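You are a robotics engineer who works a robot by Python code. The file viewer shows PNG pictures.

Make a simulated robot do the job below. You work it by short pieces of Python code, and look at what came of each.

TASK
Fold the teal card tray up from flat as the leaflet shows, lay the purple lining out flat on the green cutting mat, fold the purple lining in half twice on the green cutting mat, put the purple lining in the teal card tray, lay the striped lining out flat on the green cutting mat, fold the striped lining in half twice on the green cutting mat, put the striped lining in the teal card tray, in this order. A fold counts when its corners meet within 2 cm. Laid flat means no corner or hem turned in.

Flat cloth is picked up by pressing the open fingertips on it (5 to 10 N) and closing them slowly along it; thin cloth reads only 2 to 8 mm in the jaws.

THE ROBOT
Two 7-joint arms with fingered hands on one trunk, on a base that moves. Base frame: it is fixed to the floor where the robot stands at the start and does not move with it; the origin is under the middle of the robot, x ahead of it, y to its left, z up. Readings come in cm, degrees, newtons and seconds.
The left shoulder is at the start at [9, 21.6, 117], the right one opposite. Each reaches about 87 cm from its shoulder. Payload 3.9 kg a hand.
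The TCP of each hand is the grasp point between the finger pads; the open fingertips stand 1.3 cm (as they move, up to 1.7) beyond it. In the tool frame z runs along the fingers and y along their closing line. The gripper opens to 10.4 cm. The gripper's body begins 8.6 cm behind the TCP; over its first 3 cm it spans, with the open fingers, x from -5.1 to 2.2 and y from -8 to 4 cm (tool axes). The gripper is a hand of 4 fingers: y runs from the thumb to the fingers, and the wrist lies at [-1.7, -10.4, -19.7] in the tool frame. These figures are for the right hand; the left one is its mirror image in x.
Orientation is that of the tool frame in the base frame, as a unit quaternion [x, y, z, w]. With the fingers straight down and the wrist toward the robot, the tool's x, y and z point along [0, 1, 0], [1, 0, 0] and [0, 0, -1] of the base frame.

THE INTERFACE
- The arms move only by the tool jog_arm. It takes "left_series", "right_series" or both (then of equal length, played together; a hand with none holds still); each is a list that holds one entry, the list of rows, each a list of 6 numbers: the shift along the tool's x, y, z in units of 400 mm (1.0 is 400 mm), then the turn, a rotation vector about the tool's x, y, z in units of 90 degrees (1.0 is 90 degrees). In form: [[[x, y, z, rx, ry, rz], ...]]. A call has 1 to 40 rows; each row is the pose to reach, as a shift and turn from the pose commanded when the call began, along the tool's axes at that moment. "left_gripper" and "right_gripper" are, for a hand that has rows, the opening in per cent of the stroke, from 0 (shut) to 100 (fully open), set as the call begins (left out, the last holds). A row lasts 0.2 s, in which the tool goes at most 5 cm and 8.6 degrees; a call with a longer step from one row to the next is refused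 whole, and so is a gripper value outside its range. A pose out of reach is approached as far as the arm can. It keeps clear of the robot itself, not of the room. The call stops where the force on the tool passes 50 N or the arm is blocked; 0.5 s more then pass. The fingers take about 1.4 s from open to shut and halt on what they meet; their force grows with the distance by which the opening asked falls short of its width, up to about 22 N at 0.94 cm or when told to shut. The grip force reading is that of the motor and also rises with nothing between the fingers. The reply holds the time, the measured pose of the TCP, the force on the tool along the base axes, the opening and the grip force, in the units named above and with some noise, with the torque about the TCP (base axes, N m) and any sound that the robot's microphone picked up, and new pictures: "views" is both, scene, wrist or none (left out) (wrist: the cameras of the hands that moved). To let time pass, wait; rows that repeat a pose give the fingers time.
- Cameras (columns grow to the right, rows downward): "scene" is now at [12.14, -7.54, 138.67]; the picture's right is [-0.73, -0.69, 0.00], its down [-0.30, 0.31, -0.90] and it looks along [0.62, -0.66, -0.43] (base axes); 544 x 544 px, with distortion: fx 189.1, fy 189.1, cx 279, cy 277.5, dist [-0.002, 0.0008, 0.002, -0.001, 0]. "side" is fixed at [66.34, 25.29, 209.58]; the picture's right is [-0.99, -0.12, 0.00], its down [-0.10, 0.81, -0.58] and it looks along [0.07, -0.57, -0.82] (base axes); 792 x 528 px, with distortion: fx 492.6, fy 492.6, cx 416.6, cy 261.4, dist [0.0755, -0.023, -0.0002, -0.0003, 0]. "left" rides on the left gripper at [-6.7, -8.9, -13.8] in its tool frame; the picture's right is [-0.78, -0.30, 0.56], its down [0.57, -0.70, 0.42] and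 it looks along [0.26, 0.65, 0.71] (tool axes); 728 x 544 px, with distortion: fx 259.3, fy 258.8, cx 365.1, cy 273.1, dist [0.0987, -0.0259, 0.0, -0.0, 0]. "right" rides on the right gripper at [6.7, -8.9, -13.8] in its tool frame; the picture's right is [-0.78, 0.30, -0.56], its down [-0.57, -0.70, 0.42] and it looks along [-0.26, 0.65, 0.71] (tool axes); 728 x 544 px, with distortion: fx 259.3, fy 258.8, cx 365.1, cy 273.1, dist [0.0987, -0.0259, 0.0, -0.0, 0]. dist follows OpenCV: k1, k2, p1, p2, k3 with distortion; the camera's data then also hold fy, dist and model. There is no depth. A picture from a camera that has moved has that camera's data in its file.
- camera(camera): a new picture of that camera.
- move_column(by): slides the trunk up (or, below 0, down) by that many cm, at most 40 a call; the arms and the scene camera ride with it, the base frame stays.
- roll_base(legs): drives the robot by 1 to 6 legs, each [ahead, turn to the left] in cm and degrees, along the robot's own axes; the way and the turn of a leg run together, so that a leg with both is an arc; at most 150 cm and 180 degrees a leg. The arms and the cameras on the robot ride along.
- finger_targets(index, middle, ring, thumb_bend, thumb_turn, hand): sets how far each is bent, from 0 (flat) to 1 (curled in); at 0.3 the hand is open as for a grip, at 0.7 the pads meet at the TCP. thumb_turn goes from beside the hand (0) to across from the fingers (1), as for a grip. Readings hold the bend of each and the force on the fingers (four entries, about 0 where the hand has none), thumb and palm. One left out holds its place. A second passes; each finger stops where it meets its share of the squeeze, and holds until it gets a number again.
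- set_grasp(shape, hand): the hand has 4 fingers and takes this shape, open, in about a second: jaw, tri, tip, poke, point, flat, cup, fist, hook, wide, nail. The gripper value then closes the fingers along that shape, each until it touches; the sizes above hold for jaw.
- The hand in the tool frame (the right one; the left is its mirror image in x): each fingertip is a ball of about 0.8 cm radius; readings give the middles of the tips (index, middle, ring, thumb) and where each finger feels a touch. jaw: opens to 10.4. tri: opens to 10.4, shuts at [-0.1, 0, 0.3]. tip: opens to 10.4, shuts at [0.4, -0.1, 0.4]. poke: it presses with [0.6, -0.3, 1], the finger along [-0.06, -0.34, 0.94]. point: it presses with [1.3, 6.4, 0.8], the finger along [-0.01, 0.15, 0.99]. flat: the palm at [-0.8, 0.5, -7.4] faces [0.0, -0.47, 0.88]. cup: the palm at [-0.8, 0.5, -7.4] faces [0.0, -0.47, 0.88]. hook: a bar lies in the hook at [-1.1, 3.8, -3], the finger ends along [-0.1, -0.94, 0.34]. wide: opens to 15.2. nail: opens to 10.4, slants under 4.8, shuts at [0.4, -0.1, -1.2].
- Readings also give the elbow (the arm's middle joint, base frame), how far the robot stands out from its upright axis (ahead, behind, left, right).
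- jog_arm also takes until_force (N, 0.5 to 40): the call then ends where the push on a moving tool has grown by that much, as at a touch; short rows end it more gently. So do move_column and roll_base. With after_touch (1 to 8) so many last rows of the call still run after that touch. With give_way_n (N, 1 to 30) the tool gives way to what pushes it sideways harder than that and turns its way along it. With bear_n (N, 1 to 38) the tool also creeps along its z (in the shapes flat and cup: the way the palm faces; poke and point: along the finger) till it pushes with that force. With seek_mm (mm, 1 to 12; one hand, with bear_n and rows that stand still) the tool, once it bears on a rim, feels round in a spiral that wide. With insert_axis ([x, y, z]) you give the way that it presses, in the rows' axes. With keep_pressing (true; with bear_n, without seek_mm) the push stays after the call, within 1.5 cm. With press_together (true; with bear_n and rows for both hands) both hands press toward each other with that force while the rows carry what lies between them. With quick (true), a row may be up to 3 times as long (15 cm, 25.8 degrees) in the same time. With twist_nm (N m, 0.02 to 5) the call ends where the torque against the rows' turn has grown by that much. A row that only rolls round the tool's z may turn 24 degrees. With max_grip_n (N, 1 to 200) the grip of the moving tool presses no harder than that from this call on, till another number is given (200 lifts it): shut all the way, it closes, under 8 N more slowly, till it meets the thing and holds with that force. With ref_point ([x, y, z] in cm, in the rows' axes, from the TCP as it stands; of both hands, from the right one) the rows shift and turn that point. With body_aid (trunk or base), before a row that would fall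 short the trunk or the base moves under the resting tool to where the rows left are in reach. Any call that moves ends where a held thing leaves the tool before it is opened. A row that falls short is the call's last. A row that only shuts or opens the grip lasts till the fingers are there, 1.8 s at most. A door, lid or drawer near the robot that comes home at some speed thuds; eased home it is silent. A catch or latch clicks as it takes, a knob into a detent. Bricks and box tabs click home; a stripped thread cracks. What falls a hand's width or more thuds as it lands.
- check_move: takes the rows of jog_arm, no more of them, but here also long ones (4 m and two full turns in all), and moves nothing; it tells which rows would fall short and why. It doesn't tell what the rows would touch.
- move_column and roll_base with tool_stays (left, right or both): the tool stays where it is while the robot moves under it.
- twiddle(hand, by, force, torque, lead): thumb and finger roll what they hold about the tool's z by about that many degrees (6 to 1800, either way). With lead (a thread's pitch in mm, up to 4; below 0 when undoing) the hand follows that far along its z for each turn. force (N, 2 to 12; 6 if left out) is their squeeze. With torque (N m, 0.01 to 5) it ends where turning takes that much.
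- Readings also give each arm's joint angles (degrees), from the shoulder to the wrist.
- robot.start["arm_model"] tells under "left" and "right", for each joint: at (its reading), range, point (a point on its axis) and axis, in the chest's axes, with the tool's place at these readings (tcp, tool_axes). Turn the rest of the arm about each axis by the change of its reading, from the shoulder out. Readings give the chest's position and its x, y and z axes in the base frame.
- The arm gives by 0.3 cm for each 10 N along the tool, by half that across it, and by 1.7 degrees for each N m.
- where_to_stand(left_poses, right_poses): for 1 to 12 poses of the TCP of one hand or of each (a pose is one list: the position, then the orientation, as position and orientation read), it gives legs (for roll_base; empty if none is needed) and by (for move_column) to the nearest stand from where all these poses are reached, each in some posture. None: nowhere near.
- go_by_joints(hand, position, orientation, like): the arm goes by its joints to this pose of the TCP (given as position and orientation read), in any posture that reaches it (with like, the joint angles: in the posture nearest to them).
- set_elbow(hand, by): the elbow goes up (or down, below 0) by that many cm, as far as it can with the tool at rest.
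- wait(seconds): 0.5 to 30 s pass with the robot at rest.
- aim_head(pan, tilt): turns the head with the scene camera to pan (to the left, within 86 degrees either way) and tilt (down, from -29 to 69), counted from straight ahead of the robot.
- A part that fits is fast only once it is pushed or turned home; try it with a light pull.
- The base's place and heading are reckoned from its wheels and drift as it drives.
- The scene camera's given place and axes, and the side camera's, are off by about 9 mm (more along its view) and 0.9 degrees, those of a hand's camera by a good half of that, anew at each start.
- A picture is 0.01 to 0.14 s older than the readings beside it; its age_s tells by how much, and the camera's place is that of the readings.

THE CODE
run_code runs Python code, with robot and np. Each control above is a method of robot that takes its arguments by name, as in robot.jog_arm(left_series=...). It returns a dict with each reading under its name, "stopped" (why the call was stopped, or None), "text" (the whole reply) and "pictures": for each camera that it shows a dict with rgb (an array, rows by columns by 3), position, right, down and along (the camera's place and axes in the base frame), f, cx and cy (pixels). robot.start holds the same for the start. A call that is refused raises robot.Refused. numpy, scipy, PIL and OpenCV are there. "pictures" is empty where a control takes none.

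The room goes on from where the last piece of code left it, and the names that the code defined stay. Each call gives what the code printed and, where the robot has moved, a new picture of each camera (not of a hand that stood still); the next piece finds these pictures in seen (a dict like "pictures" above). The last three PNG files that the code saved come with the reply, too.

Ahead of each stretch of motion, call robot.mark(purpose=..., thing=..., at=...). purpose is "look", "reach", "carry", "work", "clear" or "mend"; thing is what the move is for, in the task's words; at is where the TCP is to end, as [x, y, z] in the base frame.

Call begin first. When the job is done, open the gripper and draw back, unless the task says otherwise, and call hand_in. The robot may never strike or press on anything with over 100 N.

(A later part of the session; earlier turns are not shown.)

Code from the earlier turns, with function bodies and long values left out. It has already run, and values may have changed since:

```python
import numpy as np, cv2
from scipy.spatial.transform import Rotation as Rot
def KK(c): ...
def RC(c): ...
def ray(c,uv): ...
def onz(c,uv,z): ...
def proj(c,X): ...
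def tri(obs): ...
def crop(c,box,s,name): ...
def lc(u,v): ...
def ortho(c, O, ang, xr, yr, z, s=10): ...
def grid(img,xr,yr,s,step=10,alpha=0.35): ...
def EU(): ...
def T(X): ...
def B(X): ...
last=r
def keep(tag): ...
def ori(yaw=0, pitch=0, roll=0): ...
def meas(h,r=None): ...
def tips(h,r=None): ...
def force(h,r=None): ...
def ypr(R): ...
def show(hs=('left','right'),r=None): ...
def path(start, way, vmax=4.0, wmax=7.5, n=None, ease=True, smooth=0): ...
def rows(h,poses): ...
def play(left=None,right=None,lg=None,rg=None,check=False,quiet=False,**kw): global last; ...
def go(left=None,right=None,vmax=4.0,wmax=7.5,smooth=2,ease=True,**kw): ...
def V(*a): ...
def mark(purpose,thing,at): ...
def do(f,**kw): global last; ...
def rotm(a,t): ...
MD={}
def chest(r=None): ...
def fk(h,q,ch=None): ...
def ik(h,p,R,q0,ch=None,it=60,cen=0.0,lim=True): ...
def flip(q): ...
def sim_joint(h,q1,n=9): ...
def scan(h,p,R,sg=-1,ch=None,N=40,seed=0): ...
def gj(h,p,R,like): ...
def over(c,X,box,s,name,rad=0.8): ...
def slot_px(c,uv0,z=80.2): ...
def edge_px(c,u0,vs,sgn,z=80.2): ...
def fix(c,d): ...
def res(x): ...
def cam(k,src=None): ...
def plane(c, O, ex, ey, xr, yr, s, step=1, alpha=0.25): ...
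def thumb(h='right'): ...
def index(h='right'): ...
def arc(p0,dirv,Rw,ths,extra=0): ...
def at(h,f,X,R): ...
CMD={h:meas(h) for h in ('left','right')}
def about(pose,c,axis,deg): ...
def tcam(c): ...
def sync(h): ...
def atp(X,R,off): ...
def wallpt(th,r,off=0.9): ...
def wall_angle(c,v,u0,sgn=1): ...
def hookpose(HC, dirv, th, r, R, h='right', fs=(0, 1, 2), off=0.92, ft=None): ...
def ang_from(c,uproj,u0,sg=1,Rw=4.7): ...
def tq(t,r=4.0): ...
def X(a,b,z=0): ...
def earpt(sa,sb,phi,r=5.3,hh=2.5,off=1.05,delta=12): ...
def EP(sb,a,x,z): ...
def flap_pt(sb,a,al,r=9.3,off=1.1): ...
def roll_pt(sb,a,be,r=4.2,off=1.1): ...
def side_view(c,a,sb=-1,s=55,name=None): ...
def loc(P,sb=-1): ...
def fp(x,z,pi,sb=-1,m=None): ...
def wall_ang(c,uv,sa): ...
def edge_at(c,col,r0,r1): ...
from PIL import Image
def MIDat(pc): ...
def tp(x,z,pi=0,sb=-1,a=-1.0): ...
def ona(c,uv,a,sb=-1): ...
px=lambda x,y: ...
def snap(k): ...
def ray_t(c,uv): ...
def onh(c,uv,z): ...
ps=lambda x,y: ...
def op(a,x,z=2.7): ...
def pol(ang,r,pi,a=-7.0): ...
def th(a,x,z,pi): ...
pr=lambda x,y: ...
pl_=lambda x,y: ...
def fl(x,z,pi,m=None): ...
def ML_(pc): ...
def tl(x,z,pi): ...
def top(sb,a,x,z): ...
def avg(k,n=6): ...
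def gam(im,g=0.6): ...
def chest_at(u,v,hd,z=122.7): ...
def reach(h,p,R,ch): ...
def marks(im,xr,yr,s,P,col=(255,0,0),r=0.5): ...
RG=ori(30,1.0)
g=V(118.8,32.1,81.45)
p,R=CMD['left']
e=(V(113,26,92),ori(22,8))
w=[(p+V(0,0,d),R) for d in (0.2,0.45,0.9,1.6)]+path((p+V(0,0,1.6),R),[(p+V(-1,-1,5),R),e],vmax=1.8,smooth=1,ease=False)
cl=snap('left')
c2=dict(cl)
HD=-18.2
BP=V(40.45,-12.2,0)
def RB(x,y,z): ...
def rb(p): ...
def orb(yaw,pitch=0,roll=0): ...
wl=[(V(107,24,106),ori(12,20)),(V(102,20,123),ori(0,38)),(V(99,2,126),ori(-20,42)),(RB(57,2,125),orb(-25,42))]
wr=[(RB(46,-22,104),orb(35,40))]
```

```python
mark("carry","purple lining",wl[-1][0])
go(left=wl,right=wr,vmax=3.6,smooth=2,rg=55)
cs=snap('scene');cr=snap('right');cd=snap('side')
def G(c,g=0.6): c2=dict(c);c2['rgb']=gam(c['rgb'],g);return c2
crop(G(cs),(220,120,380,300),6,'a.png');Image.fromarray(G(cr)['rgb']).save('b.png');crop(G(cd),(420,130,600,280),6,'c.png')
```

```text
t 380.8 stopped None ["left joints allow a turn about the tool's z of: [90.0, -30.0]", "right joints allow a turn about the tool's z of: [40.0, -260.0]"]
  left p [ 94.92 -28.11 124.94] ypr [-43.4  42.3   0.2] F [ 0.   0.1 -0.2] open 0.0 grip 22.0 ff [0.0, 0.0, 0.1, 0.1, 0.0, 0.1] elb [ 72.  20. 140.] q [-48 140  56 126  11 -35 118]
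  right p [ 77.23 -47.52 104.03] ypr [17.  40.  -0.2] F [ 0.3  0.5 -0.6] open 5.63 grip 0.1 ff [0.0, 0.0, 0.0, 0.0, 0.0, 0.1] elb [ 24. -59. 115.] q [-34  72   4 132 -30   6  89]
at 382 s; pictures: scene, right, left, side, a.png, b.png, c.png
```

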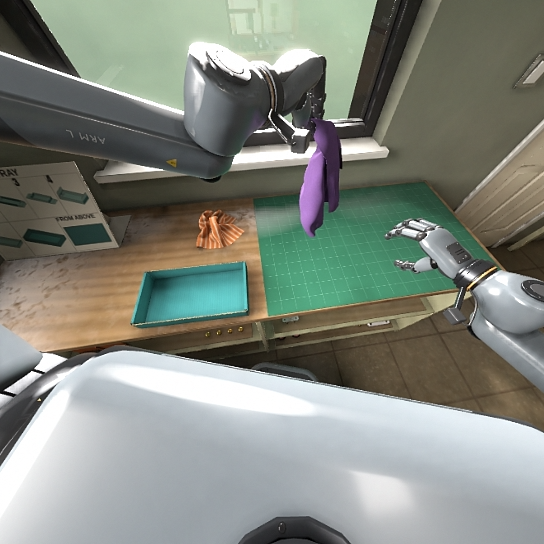

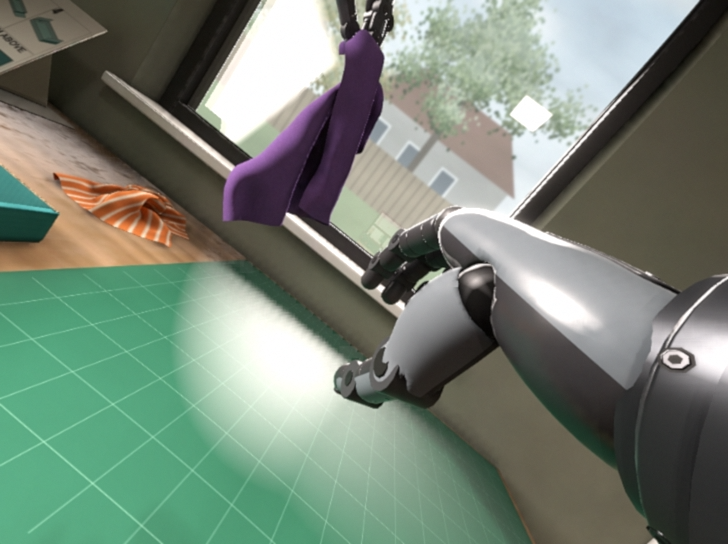

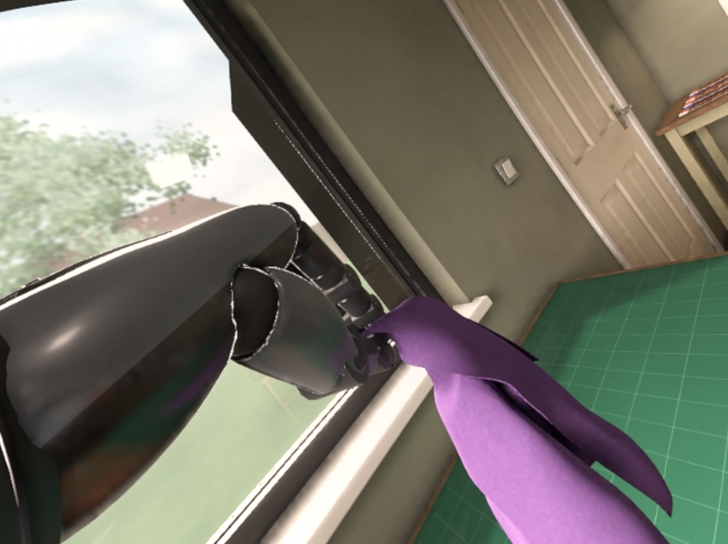

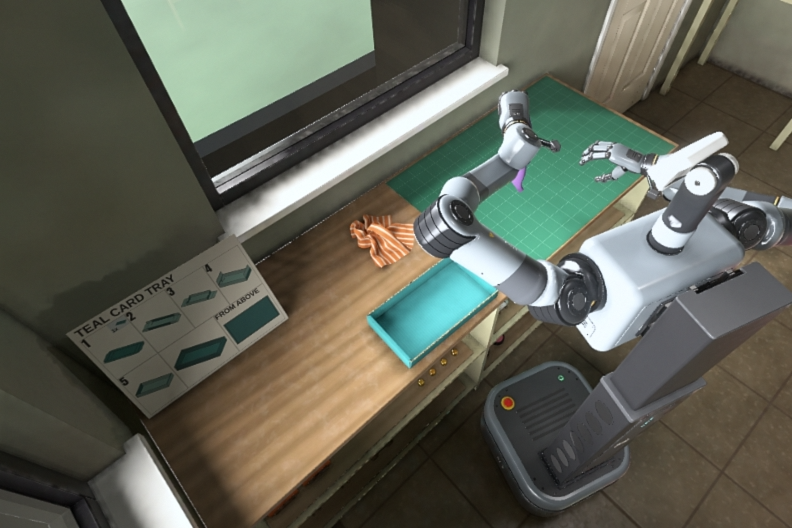

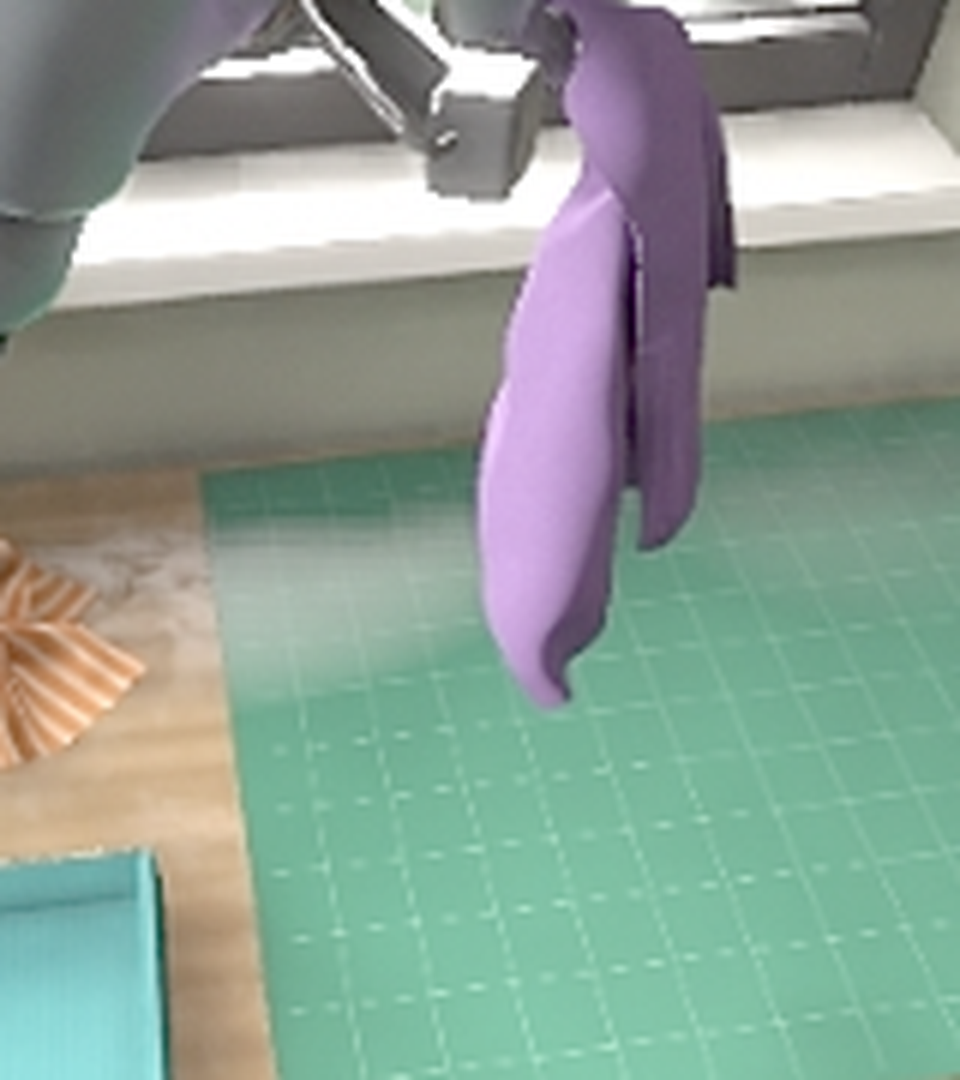

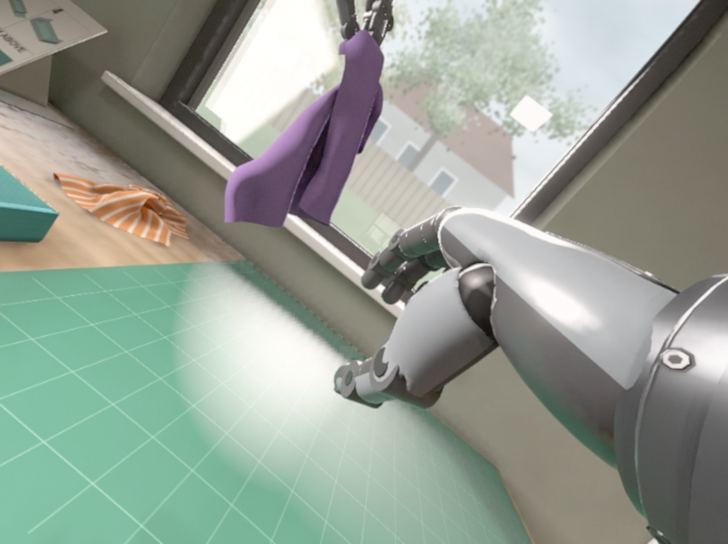

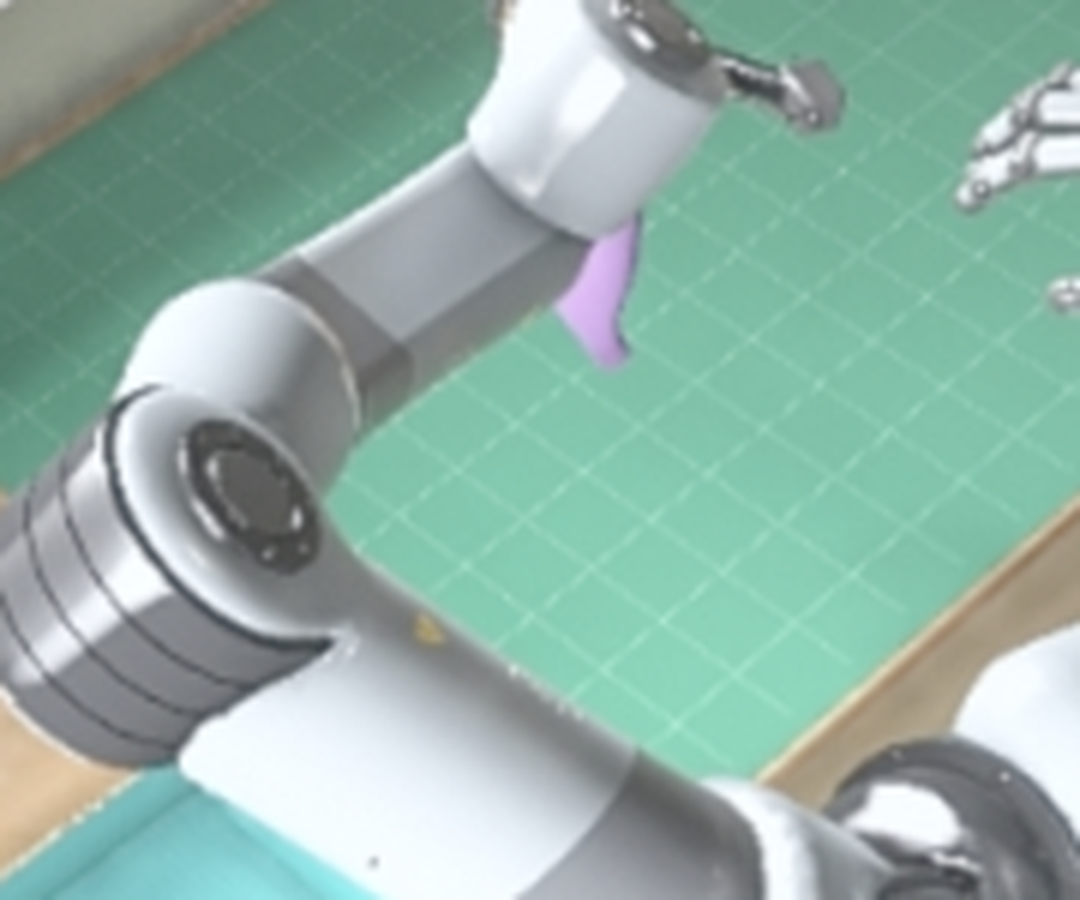

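```python
cs=avg('scene',3);cr=avg('right',3);cl=avg('left',3)
crop(G(cr,0.5),(200,10,410,240),4.6,'a.png');crop(G(cl,0.55),(340,270,700,544),3,'b.png');crop(G(cs,0.5),(285,110,360,245),8,'c.png')
```

```text
at 383 s; pictures: a.png, b.png, c.png
```

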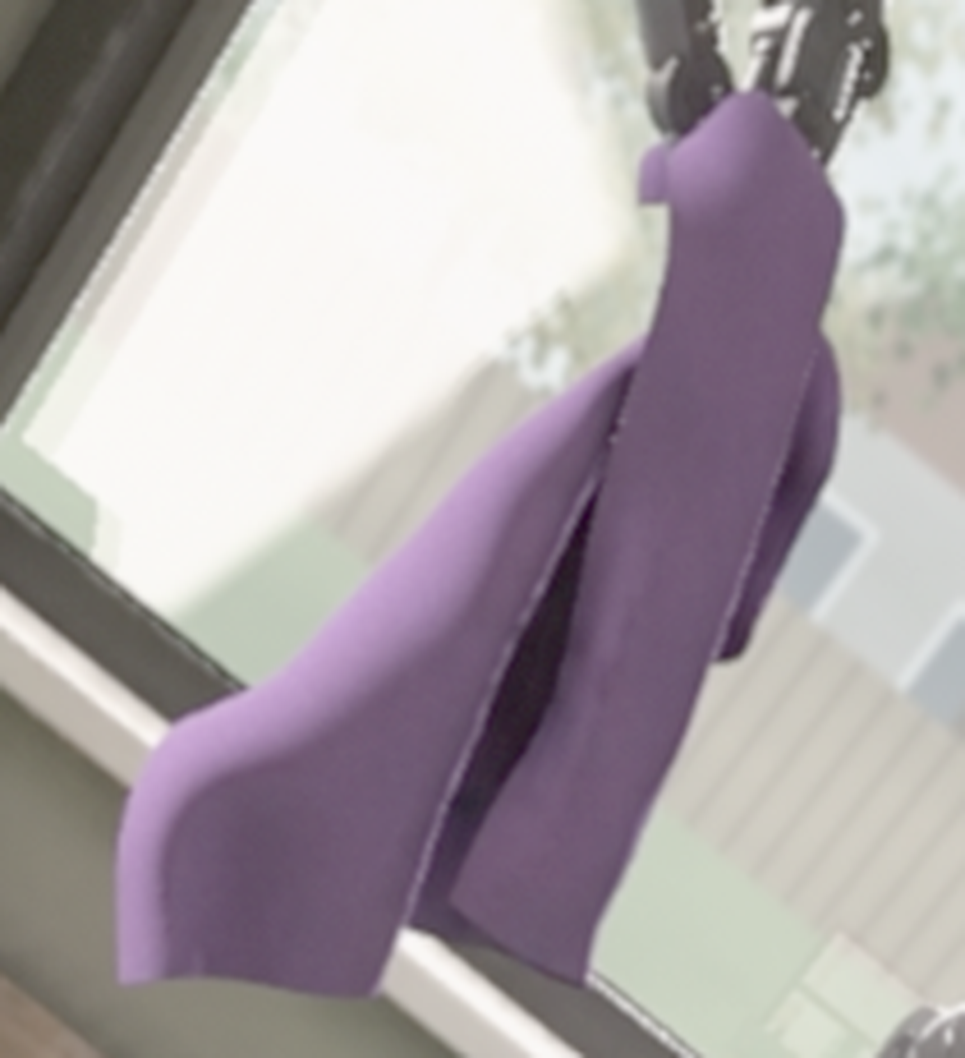

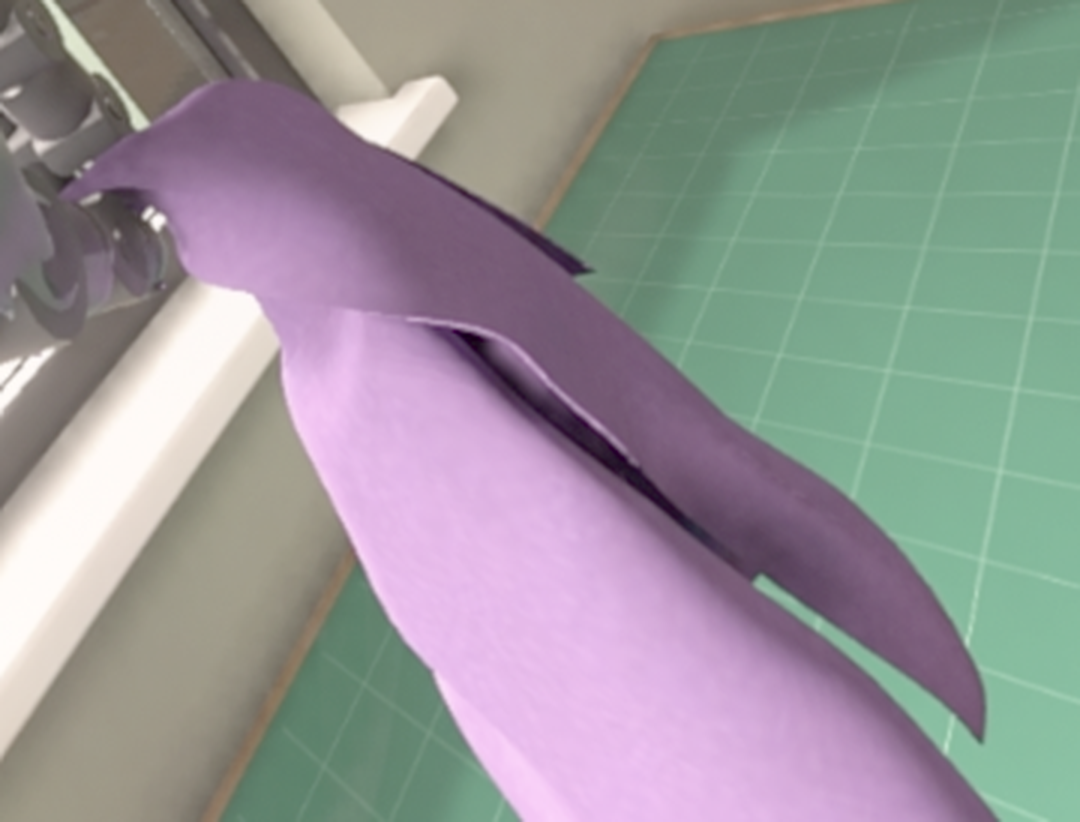

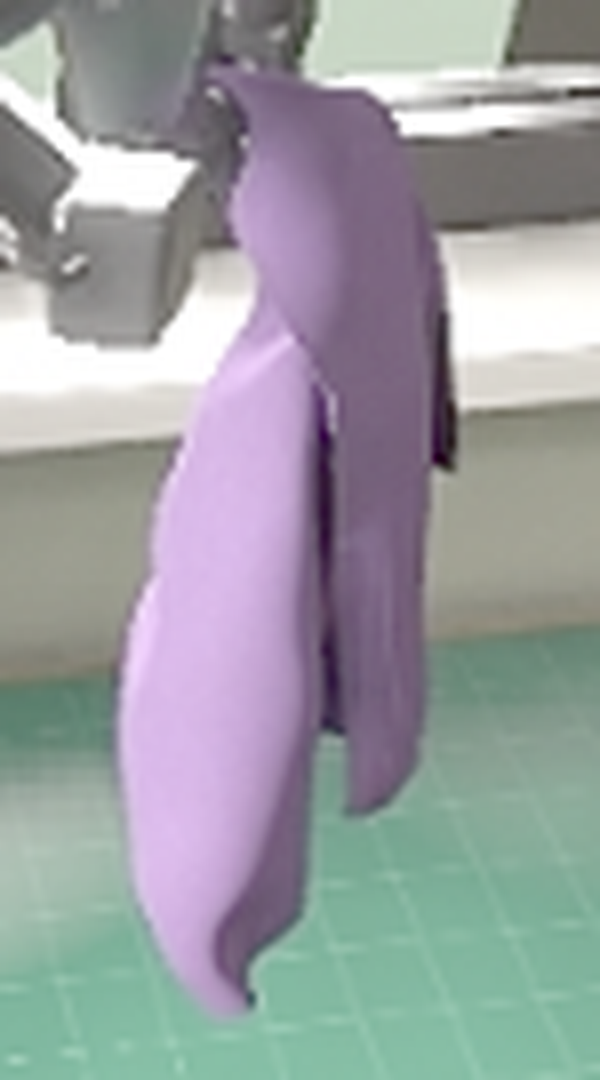

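```python
def PX(box,s): return lambda x,y:(box[0]+(x+.5)/s-.5,box[1]+(y+.5)/s-.5)
r_=PX((200,10),4.6);l_=PX((340,270),3);s_=PX((285,110),8)
def t3(*obs):
    q,e=tri(list(obs));return T(q),e
pts={'A':[(cr,r_(453,903)),(cl,l_(983,742)),(cs,s_(348,812))],'B':[(cr,r_(586,985)),(cs,s_(415,770))],'C':[(cr,r_(738,657)),(cl,l_(592,271)),(cs,s_(455,467))],'D':[(cr,r_(122,982)),(cs,s_(250,1010))],'E':[(cr,r_(378,993)),(cs,s_(305,910))],
 'F':[(cr,r_(645,200)),(cl,l_(215,290))],'top':[(cr,r_(750,92)),(cl,l_(230,82))]}
P0=meas('left')[0];print(rb(P0))
for k,o in pts.items():
    q,e=t3(*o);print(k,q.round(1),rb(q).round(1),e,'dist',np.linalg.norm(q-P0).round(1))
print(rb(T(cr['position'])),rb(T(cl['position'])),rb(T(cs['position'])))
```

```text
[ 56.71   1.9  124.94]
A [ 90.5 -33.8 106. ] [ 54.3  -4.9 106. ] [0.11, 0.07, 0.13] dist 20.2
B [ 92.2 -37.  106.2] [ 57.   -7.4 106.2] [0.25, 0.25] dist 20.9
C [ 92.8 -35.4 115.8] [ 57.   -5.7 115.8] [0.43, 0.17, 0.28] dist 11.9
D [ 86.9 -30.5 100.4] [ 49.9  -2.8 100.4] [0.38, 0.38] dist 25.9
E [ 90.  -33.4 102.7] [ 53.7  -4.6 102.7] [0.45, 0.45] dist 23.4
F [ 92.3 -27.4 122.5] [ 54.    1.7 122.5] [0.5, 0.5] dist 3.7
top [ 90.6 -29.1 125.2] [ 52.9  -0.4 125.2] [0.75, 0.75] dist 4.4
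[ 29.2  -25.66 108.72] [ 40.86   2.51 129.33] [ 12.26   1.28 140.74]
at 383 s; pictures: none, as the robot has not moved
```

```python
sync('left');sync('right')
wl=[(RB(60,-2,125),orb(-68,42))]
RR_=orb(8,0,85);E0=RB(53.3,-4.6,102.7)
wr=[(E0-RR_[:,2]*11+V(0,0,-0.3),RR_)]
c=go(left=wl,right=wr,vmax=3,wmax=7,check=True)
for h,w in (('left',wl),('right',wr)):
    q=np.array(last[h+'_joint angles'],float)
    for p,R in path(CMD[h],w,3,7)[::3]+w:
        q,e,pts_=ik(h,p,R,q,cen=0.03);print(h,q.round(),round(e,2),pts_[3].round())
print(MD['right']['rng'].tolist(),MD['left']['rng'].tolist())
```

```text
left hand would fall short: row 8, 9, 10, 11, 12, 13, 14, 15 (row 8: joint 1 at its end (1 is at the shoulder); short by 0.4 cm and 4.0 degrees; another posture of the arm reaches the last pose; with body_aid the robot looks for a place from which the rows are in reach)
left fingertips at the last pose, as now bent (base frame): [[52.3, -87.2, 124.9], [53.7, -88.4, 124.8], [55.4, -89.2, 125.0], [53.7, -86.8, 123.8]]
right fingertips at the last pose, as now bent (base frame): [[41.5, -92.6, 104.2], [41.4, -92.7, 102.2], [41.0, -93.0, 100.0], [36.7, -87.0, 103.3]]
left [-46. 141.  53. 125.   6. -31. 122.] 0.0 [ 72.  20. 141.]
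left [-65. 139.  72. 108. -31.  -4. 145.] 2.02 [ 74.  21. 137.]
left [ -11.  146.   16.  101. -101.  -29.  171.] 32.31 [ 65.  20. 146.]
left [ -13.  146.   14.   98. -104.  -36.  171.] 34.58 [ 65.  20. 146.]
right [-33.  73.   3. 131. -30.   7.  92.] 0.0 [ 24. -59. 116.]
right [-22.  79.  -6. 125. -18.  11. 101.] 0.0 [ 28. -61. 117.]
right [ -6.  83. -22. 119.  -4.  17. 109.] 0.0 [ 32. -63. 118.]
right [ 12.  83. -41. 112.   9.  25. 116.] 0.0 [ 36. -64. 118.]
right [ 26.  79. -57. 105.  18.  32. 126.] 0.0 [ 40. -64. 117.]
right [ 32.  78. -64. 103.  24.  35. 127.] 0.0 [ 42. -64. 117.]
[[-66.0, 170.0], [-23.0, 147.0], [-147.0, 147.0], [2.0, 144.0], [-164.0, 164.0], [-115.0, 115.0], [-172.0, 172.0]] [[-66.0, 170.0], [-23.0, 147.0], [-147.0, 147.0], [2.0, 144.0], [-164.0, 164.0], [-115.0, 115.0], [-172.0, 172.0]]
at 383 s; pictures: scene, side
```

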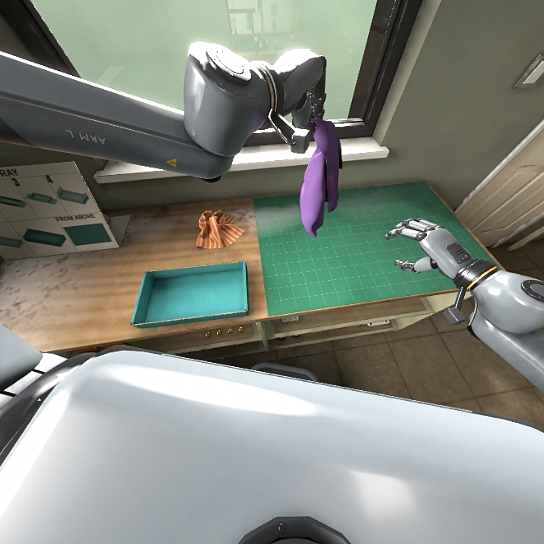

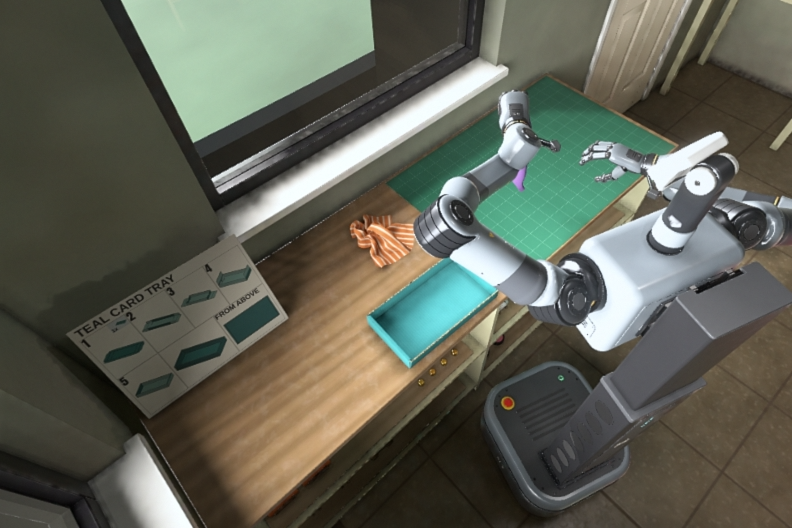

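```python
p,R=meas('left')
for o in scan('left',p,R,-1,N=30)[::3]: print(round(o[0]),o[1].round(),o[2].round(),round(o[3]))
for yaw,pi,z in [(-45,42,118),(-45,30,117),(-50,30,115)]:
    wl=[(RB(58,0,z),orb(yaw,pi))]
    q=np.array(last['left_joint angles'],float)
    for p,R in path(CMD['left'],wl,3,7): q,e,pts_=ik('left',p,R,q,cen=0.03)
    print(yaw,pi,z,q.round(),round(e,2),pts_[3].round());go(left=wl,vmax=3,wmax=7,check=True)
```

```text
100 [ 35.  -5. -17. 129.  -1. -83.   8.] [ 70.  -4. 100.] 15
101 [ 36.   3. -19. 130.   3. -82.  15.] [ 73.  -1. 101.] 14
102 [ 34. -22. -12. 128.  -9. -84.  -7.] [ 65. -11. 102.] 1
105 [ 41.  28. -26. 132.  13. -75.  37.] [ 78.   9. 105.] 12
107 [ 43.  35. -29. 133.  15. -73.  43.] [ 79.  12. 107.] 11
111 [ 46.  44. -33. 134.  17. -69.  51.] [ 80.  15. 111.] 10
115 [ 51.  54. -38. 134.  19. -65.  60.] [ 81.  18. 115.] 10
116 [ 53.  57. -40. 134.  20. -63.  63.] [ 81.  18. 116.] 10
122 [ 61.  67. -50. 135.  20. -58.  73.] [ 81.  21. 122.] 9
128 [ 75.  75. -66. 135.  19. -52.  85.] [ 80.  22. 128.] 9
-45 42 118 [-65. 142.  71. 105. -65.  -8. 171.] 7.01 [ 75.  20. 137.]
left hand would fall short: row 5 (row 5: joint 1, 7 at its end (1 is at the shoulder); short by 0.6 cm and 2.0 degrees; another posture of the arm reaches the last pose; with body_aid the robot looks for a place from which the rows are in reach)
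left fingertips at the last pose, as now bent (base frame): [[53.0, -84.8, 117.9], [54.7, -85.3, 117.8], [56.6, -85.4, 118.0], [54.0, -83.8, 116.8]]
-45 30 117 [-64. 145.  62. 110.  -2.  -4. 117.] 0.0 [ 75.  18. 137.]
every row is in reach
left fingertips at the last pose, as now bent (base frame): [[53.0, -84.8, 116.8], [54.7, -85.2, 116.7], [56.6, -85.4, 117.0], [54.1, -83.6, 116.0]]
-50 30 115 [-65. 143.  71. 109.  -4.  -1. 111.] 10.09 [ 75.  19. 137.]
left hand would fall short: row 5, 6 (row 5: joint 1 at its end (1 is at the shoulder); short by 1.2 cm and 3.0 degrees; another posture of the arm reaches the last pose; with body_aid the robot looks for a place from which the rows are in reach)
left fingertips at the last pose, as now bent (base frame): [[53.0, -84.7, 114.8], [54.7, -85.3, 114.7], [56.5, -85.6, 115.0], [54.2, -83.6, 114.0]]
at 383 s; pictures: scene, side
```

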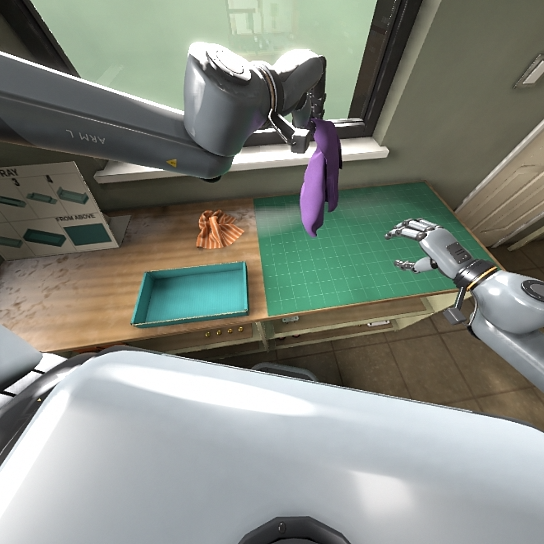

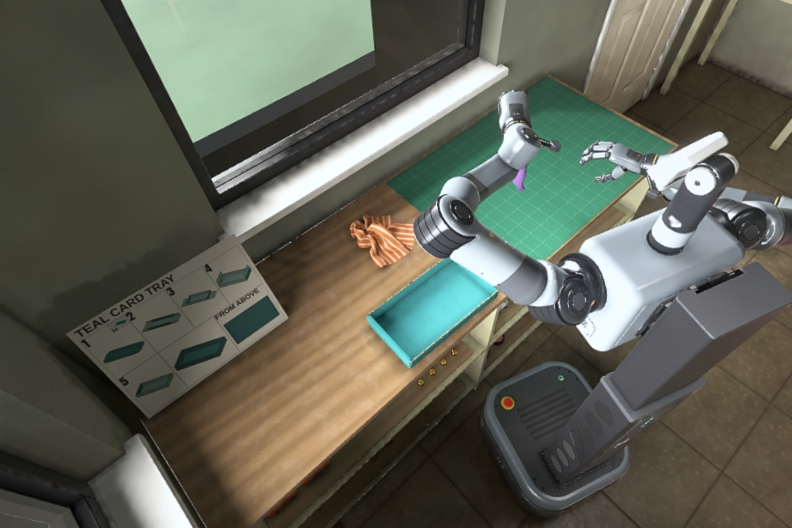

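```python
q0=np.array(last['left_joint angles'],float)
tgt=(RB(60,-1,120),orb(-65,40))
for o in scan('left',*tgt,-1,N=30)[::3]:
    q1=o[1];P=[fk('left',q0+(q1-q0)*t) for t in np.linspace(0,1,9)]
    line=[CMD['left'][0]+(tgt[0]-CMD['left'][0])*t for t in np.linspace(0,1,9)]
    print(q1.round(),o[2].round(),round(o[3]),'dev',np.round(max(np.linalg.norm(a[0]-b) for a,b in zip(P,line)),1),'mid',rb(P[4][0]).round(),ypr(P[4][1]).round())
```

```text
[ 40.   7.  -1. 112.  59. -79. -20.] [ 75.   0. 103.] 30 dev 50.9 mid [ 57.  51. 128.] [ 6. 41. -6.]
[ 40.  15.  -5. 112.  65. -73. -17.] [ 77.   4. 103.] 32 dev 48.2 mid [ 59.  48. 128.] [ 1. 41. -5.]
[ 48. -21.  19. 110.  38. -98. -36.] [ 70. -12. 105.] 2 dev 61.1 mid [ 51.  61. 130.] [ 24.  44. -11.]
[ 43.  36. -17. 113.  77. -55. -10.] [ 80.  12. 108.] 31 dev 41.6 mid [ 61.  42. 129.] [-11.  41.  -3.]
[ 47.  47. -25. 113.  84. -45.  -8.] [ 81.  16. 112.] 31 dev 38.3 mid [ 62.  38. 129.] [-17.  40.  -1.]
[ 51.  54. -32. 114.  89. -38.  -8.] [ 81.  18. 116.] 30 dev 36.0 mid [ 62.  36. 129.] [-21.  39.  -1.]
[ 58.  62. -42. 114.  96. -29.  -8.] [ 81.  20. 120.] 30 dev 33.7 mid [ 62.  33. 128.] [-25.  39.  -1.]
[ 66.  67. -51. 114. 103. -23. -10.] [ 81.  20. 123.] 30 dev 32.4 mid [ 62.  32. 128.] [-28.  38.  -1.]
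[ 71.  69. -56. 114. 108. -20. -13.] [ 81.  20. 125.] 30 dev 31.8 mid [ 62.  32. 128.] [-29.  37.  -1.]
[ 115.   70. -105.  101. -163.  -19.  -83.] [ 79.  17. 139.] 1 dev 34.2 mid [ 58.  25. 145.] [-58. -24. 167.]
at 383 s; pictures: none, as the robot has not moved
```

```python
RR_=orb(48,0,85);E0=RB(53.7,-4.6,102.7)
wr=[(RB(53,-20,102.8),orb(42,18,45)),(E0-RR_[:,2]*9+V(0,0,-0.8),RR_)]
q=np.array(last['right_joint angles'],float)
for p,R in path(CMD['right'],wr+[(E0,RR_)],3,7): q,e,pts_=ik('right',p,R,q,cen=0.03)
print(q.round(),e,pts_[3].round())
c=go(right=wr+[(E0,RR_)],vmax=3,wmax=7.5,check=True)
if 'every row' in c['text']:
    mark("reach","purple lining",E0)
    go(right=wr,vmax=3,wmax=7.5,rg=35)
    cr0=cr;cr=avg('right',3);cs=avg('scene',3);cl=avg('left',3)
    crop(G(cr,0.5),(180,30,500,350),3,'a.png');crop(G(cs,0.5),(285,110,380,245),8,'c.png')
```

```text
[ 67.  50. -99.  68.  14.  72. 140.] 2.1747520243766496e-14 [ 59. -58. 118.]
every row is in reach
right fingertips at the last pose, as now bent (base frame): [[51.2, -83.7, 103.6], [51.1, -83.8, 101.5], [51.1, -84.3, 99.4], [43.9, -82.5, 102.6]]
t 386.6 stopped None ["right joints allow a turn about the tool's z of: [20.0, 0.0]"]
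  right p [ 94.43 -41.22 102.69] ypr [29.7  0.1 85.2] F [-1.3 -0.5 -0.4] open 3.77 grip 0.0 ff [0.1, 0.1, 0.1, 0.0, 0.0, 0.0] elb [ 65. -49. 111.] q [ 62  25 -76  11  -7 102 151]
at 388 s; pictures: scene, right, side, a.png, c.png
```

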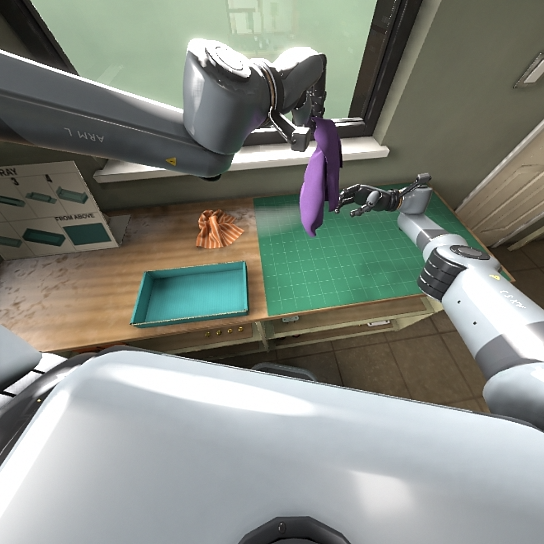

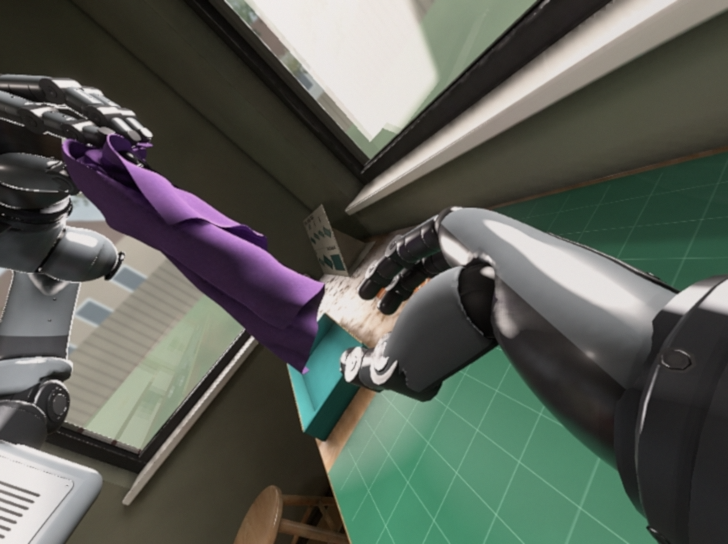

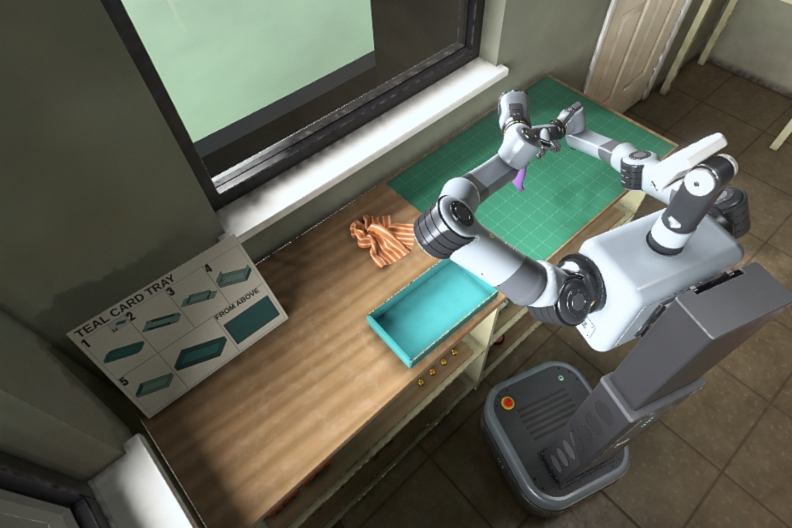

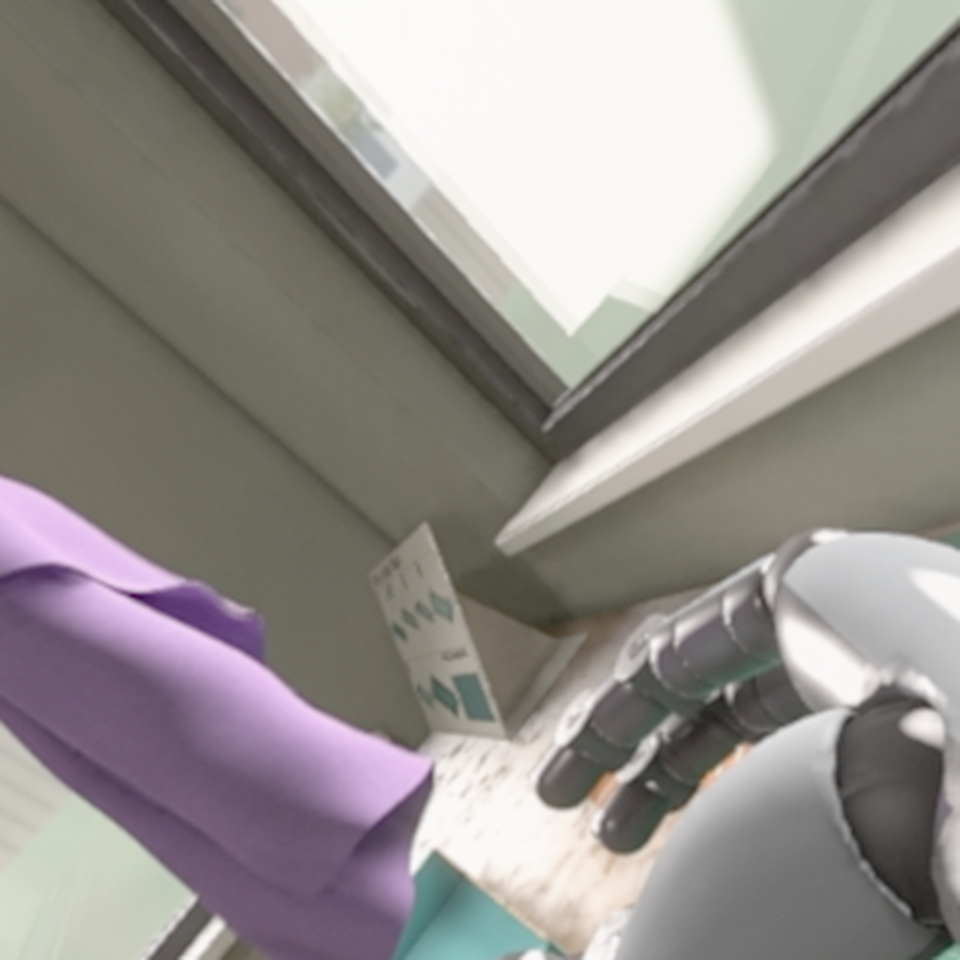

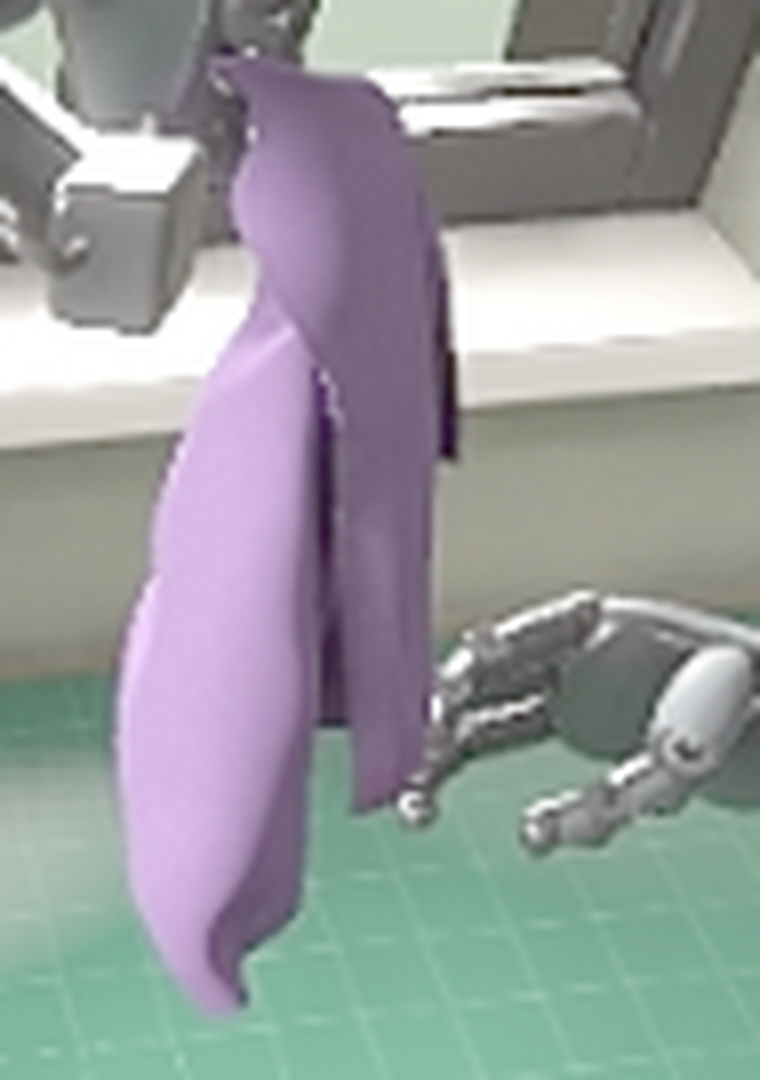

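```python
im=np.array(Image.fromarray(G(cr,0.5)['rgb']).crop((50,120,350,390)).resize((1200,1080),Image.LANCZOS))
P3={k:t3(*o)[0] for k,o in pts.items()}
for k,q in P3.items():
    uv=proj(cr,B(q))[0];xy=(int((uv[0]-50+.5)*4),int((uv[1]-120+.5)*4));cv2.circle(im,xy,5,(255,255,0),1);cv2.putText(im,k,(xy[0]+6,xy[1]),0,.6,(255,255,0),1)
Image.fromarray(im).save('a.png')
```

```text
at 388 s; pictures: a.png
```

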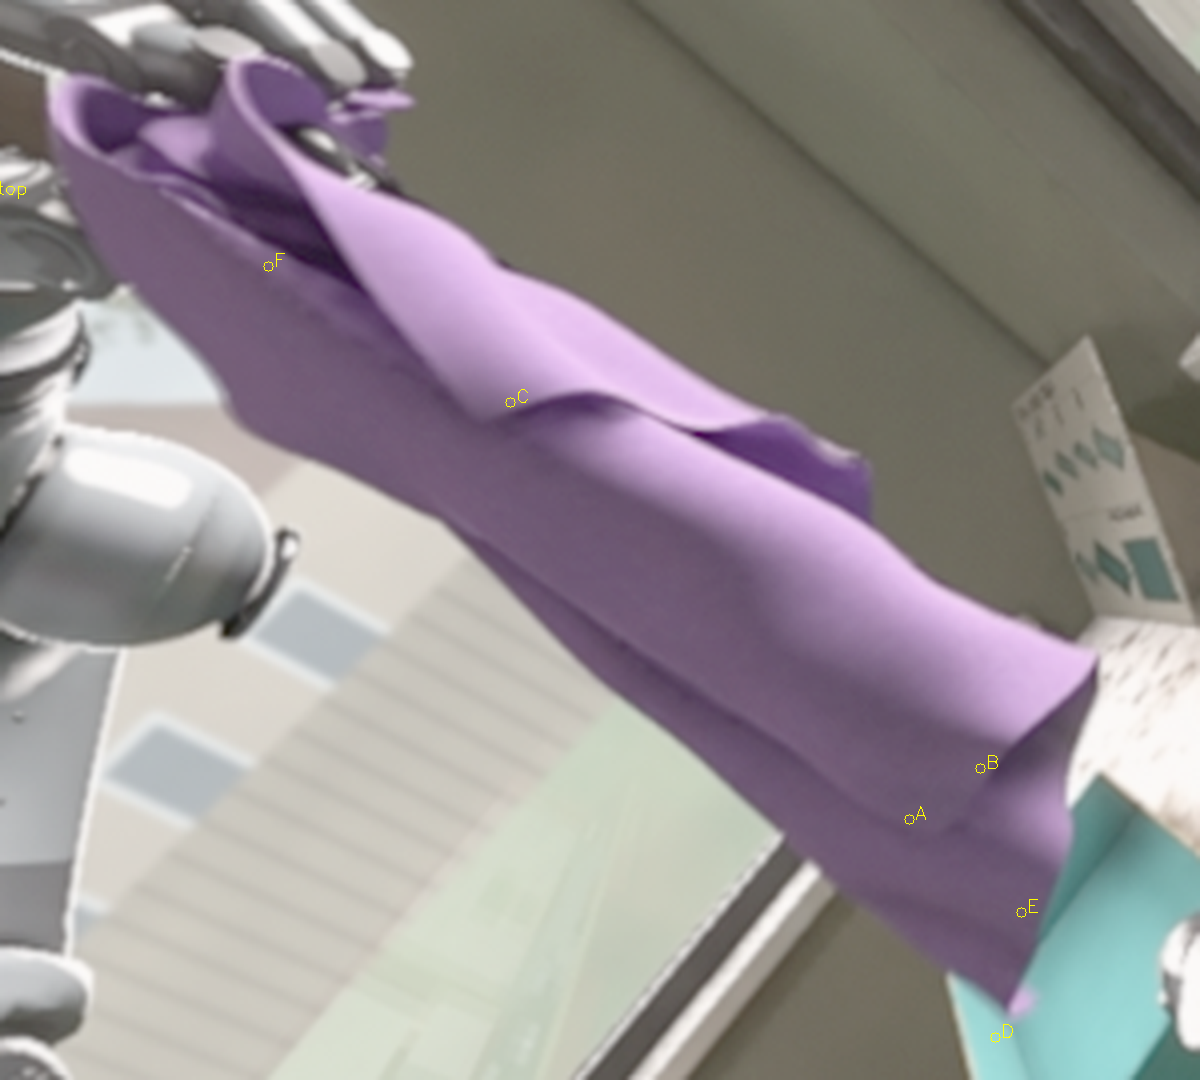

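```python
crop(G(cr,0.5),(265,310,345,390),12,'a.png');crop(G(cs,0.5),(295,205,335,245),24,'b.png');crop(G(cr0,0.5),(210,150,300,240),10,'c.png')
r2=PX((50,120),4)
for o in ([(cr,r2(1022,1003)),(cs,s_(240,1008))],[(cr,r2(1022,1003)),(cr0,r_(124,980))],[(cs,s_(240,1008)),(cr0,r_(124,980))]):
    q,e=t3(*o);print(rb(q).round(2),e)
q,e=t3((cr,r2(925,838)),(cs,s_(355,810)));print('A',rb(q).round(2),e)
q,e=t3((cr,r2(1070,822)),(cs,s_(303,905)));print('E',rb(q).round(2),e)
q,e=t3((cr,r2(485,420)),(cs,s_(456,460)));print('C',rb(q).round(2),e)
print(rb(meas('left')[0]),rb(tips('right')).round(2))
```

```text
[ 50.62  -2.54 100.17] [0.18, 0.18]
[50.4  -1.85 99.95] [0.06, 0.06]
[ 50.04  -2.53 100.26] [0.23, 0.23]
A [ 54.41  -5.35 105.72] [0.14, 0.14]
E [ 54.98  -3.94 102.23] [1.01, 1.01]
C [ 56.62  -5.68 116.1 ] [0.19, 0.19]
[ 56.64   1.93 125.01] [[ 61.69  -8.5  103.61]
 [ 61.87  -8.6  101.59]
 [ 62.15  -8.87  99.49]
 [ 58.33 -12.48 102.67]]
at 388 s; pictures: a.png, b.png, c.png
```

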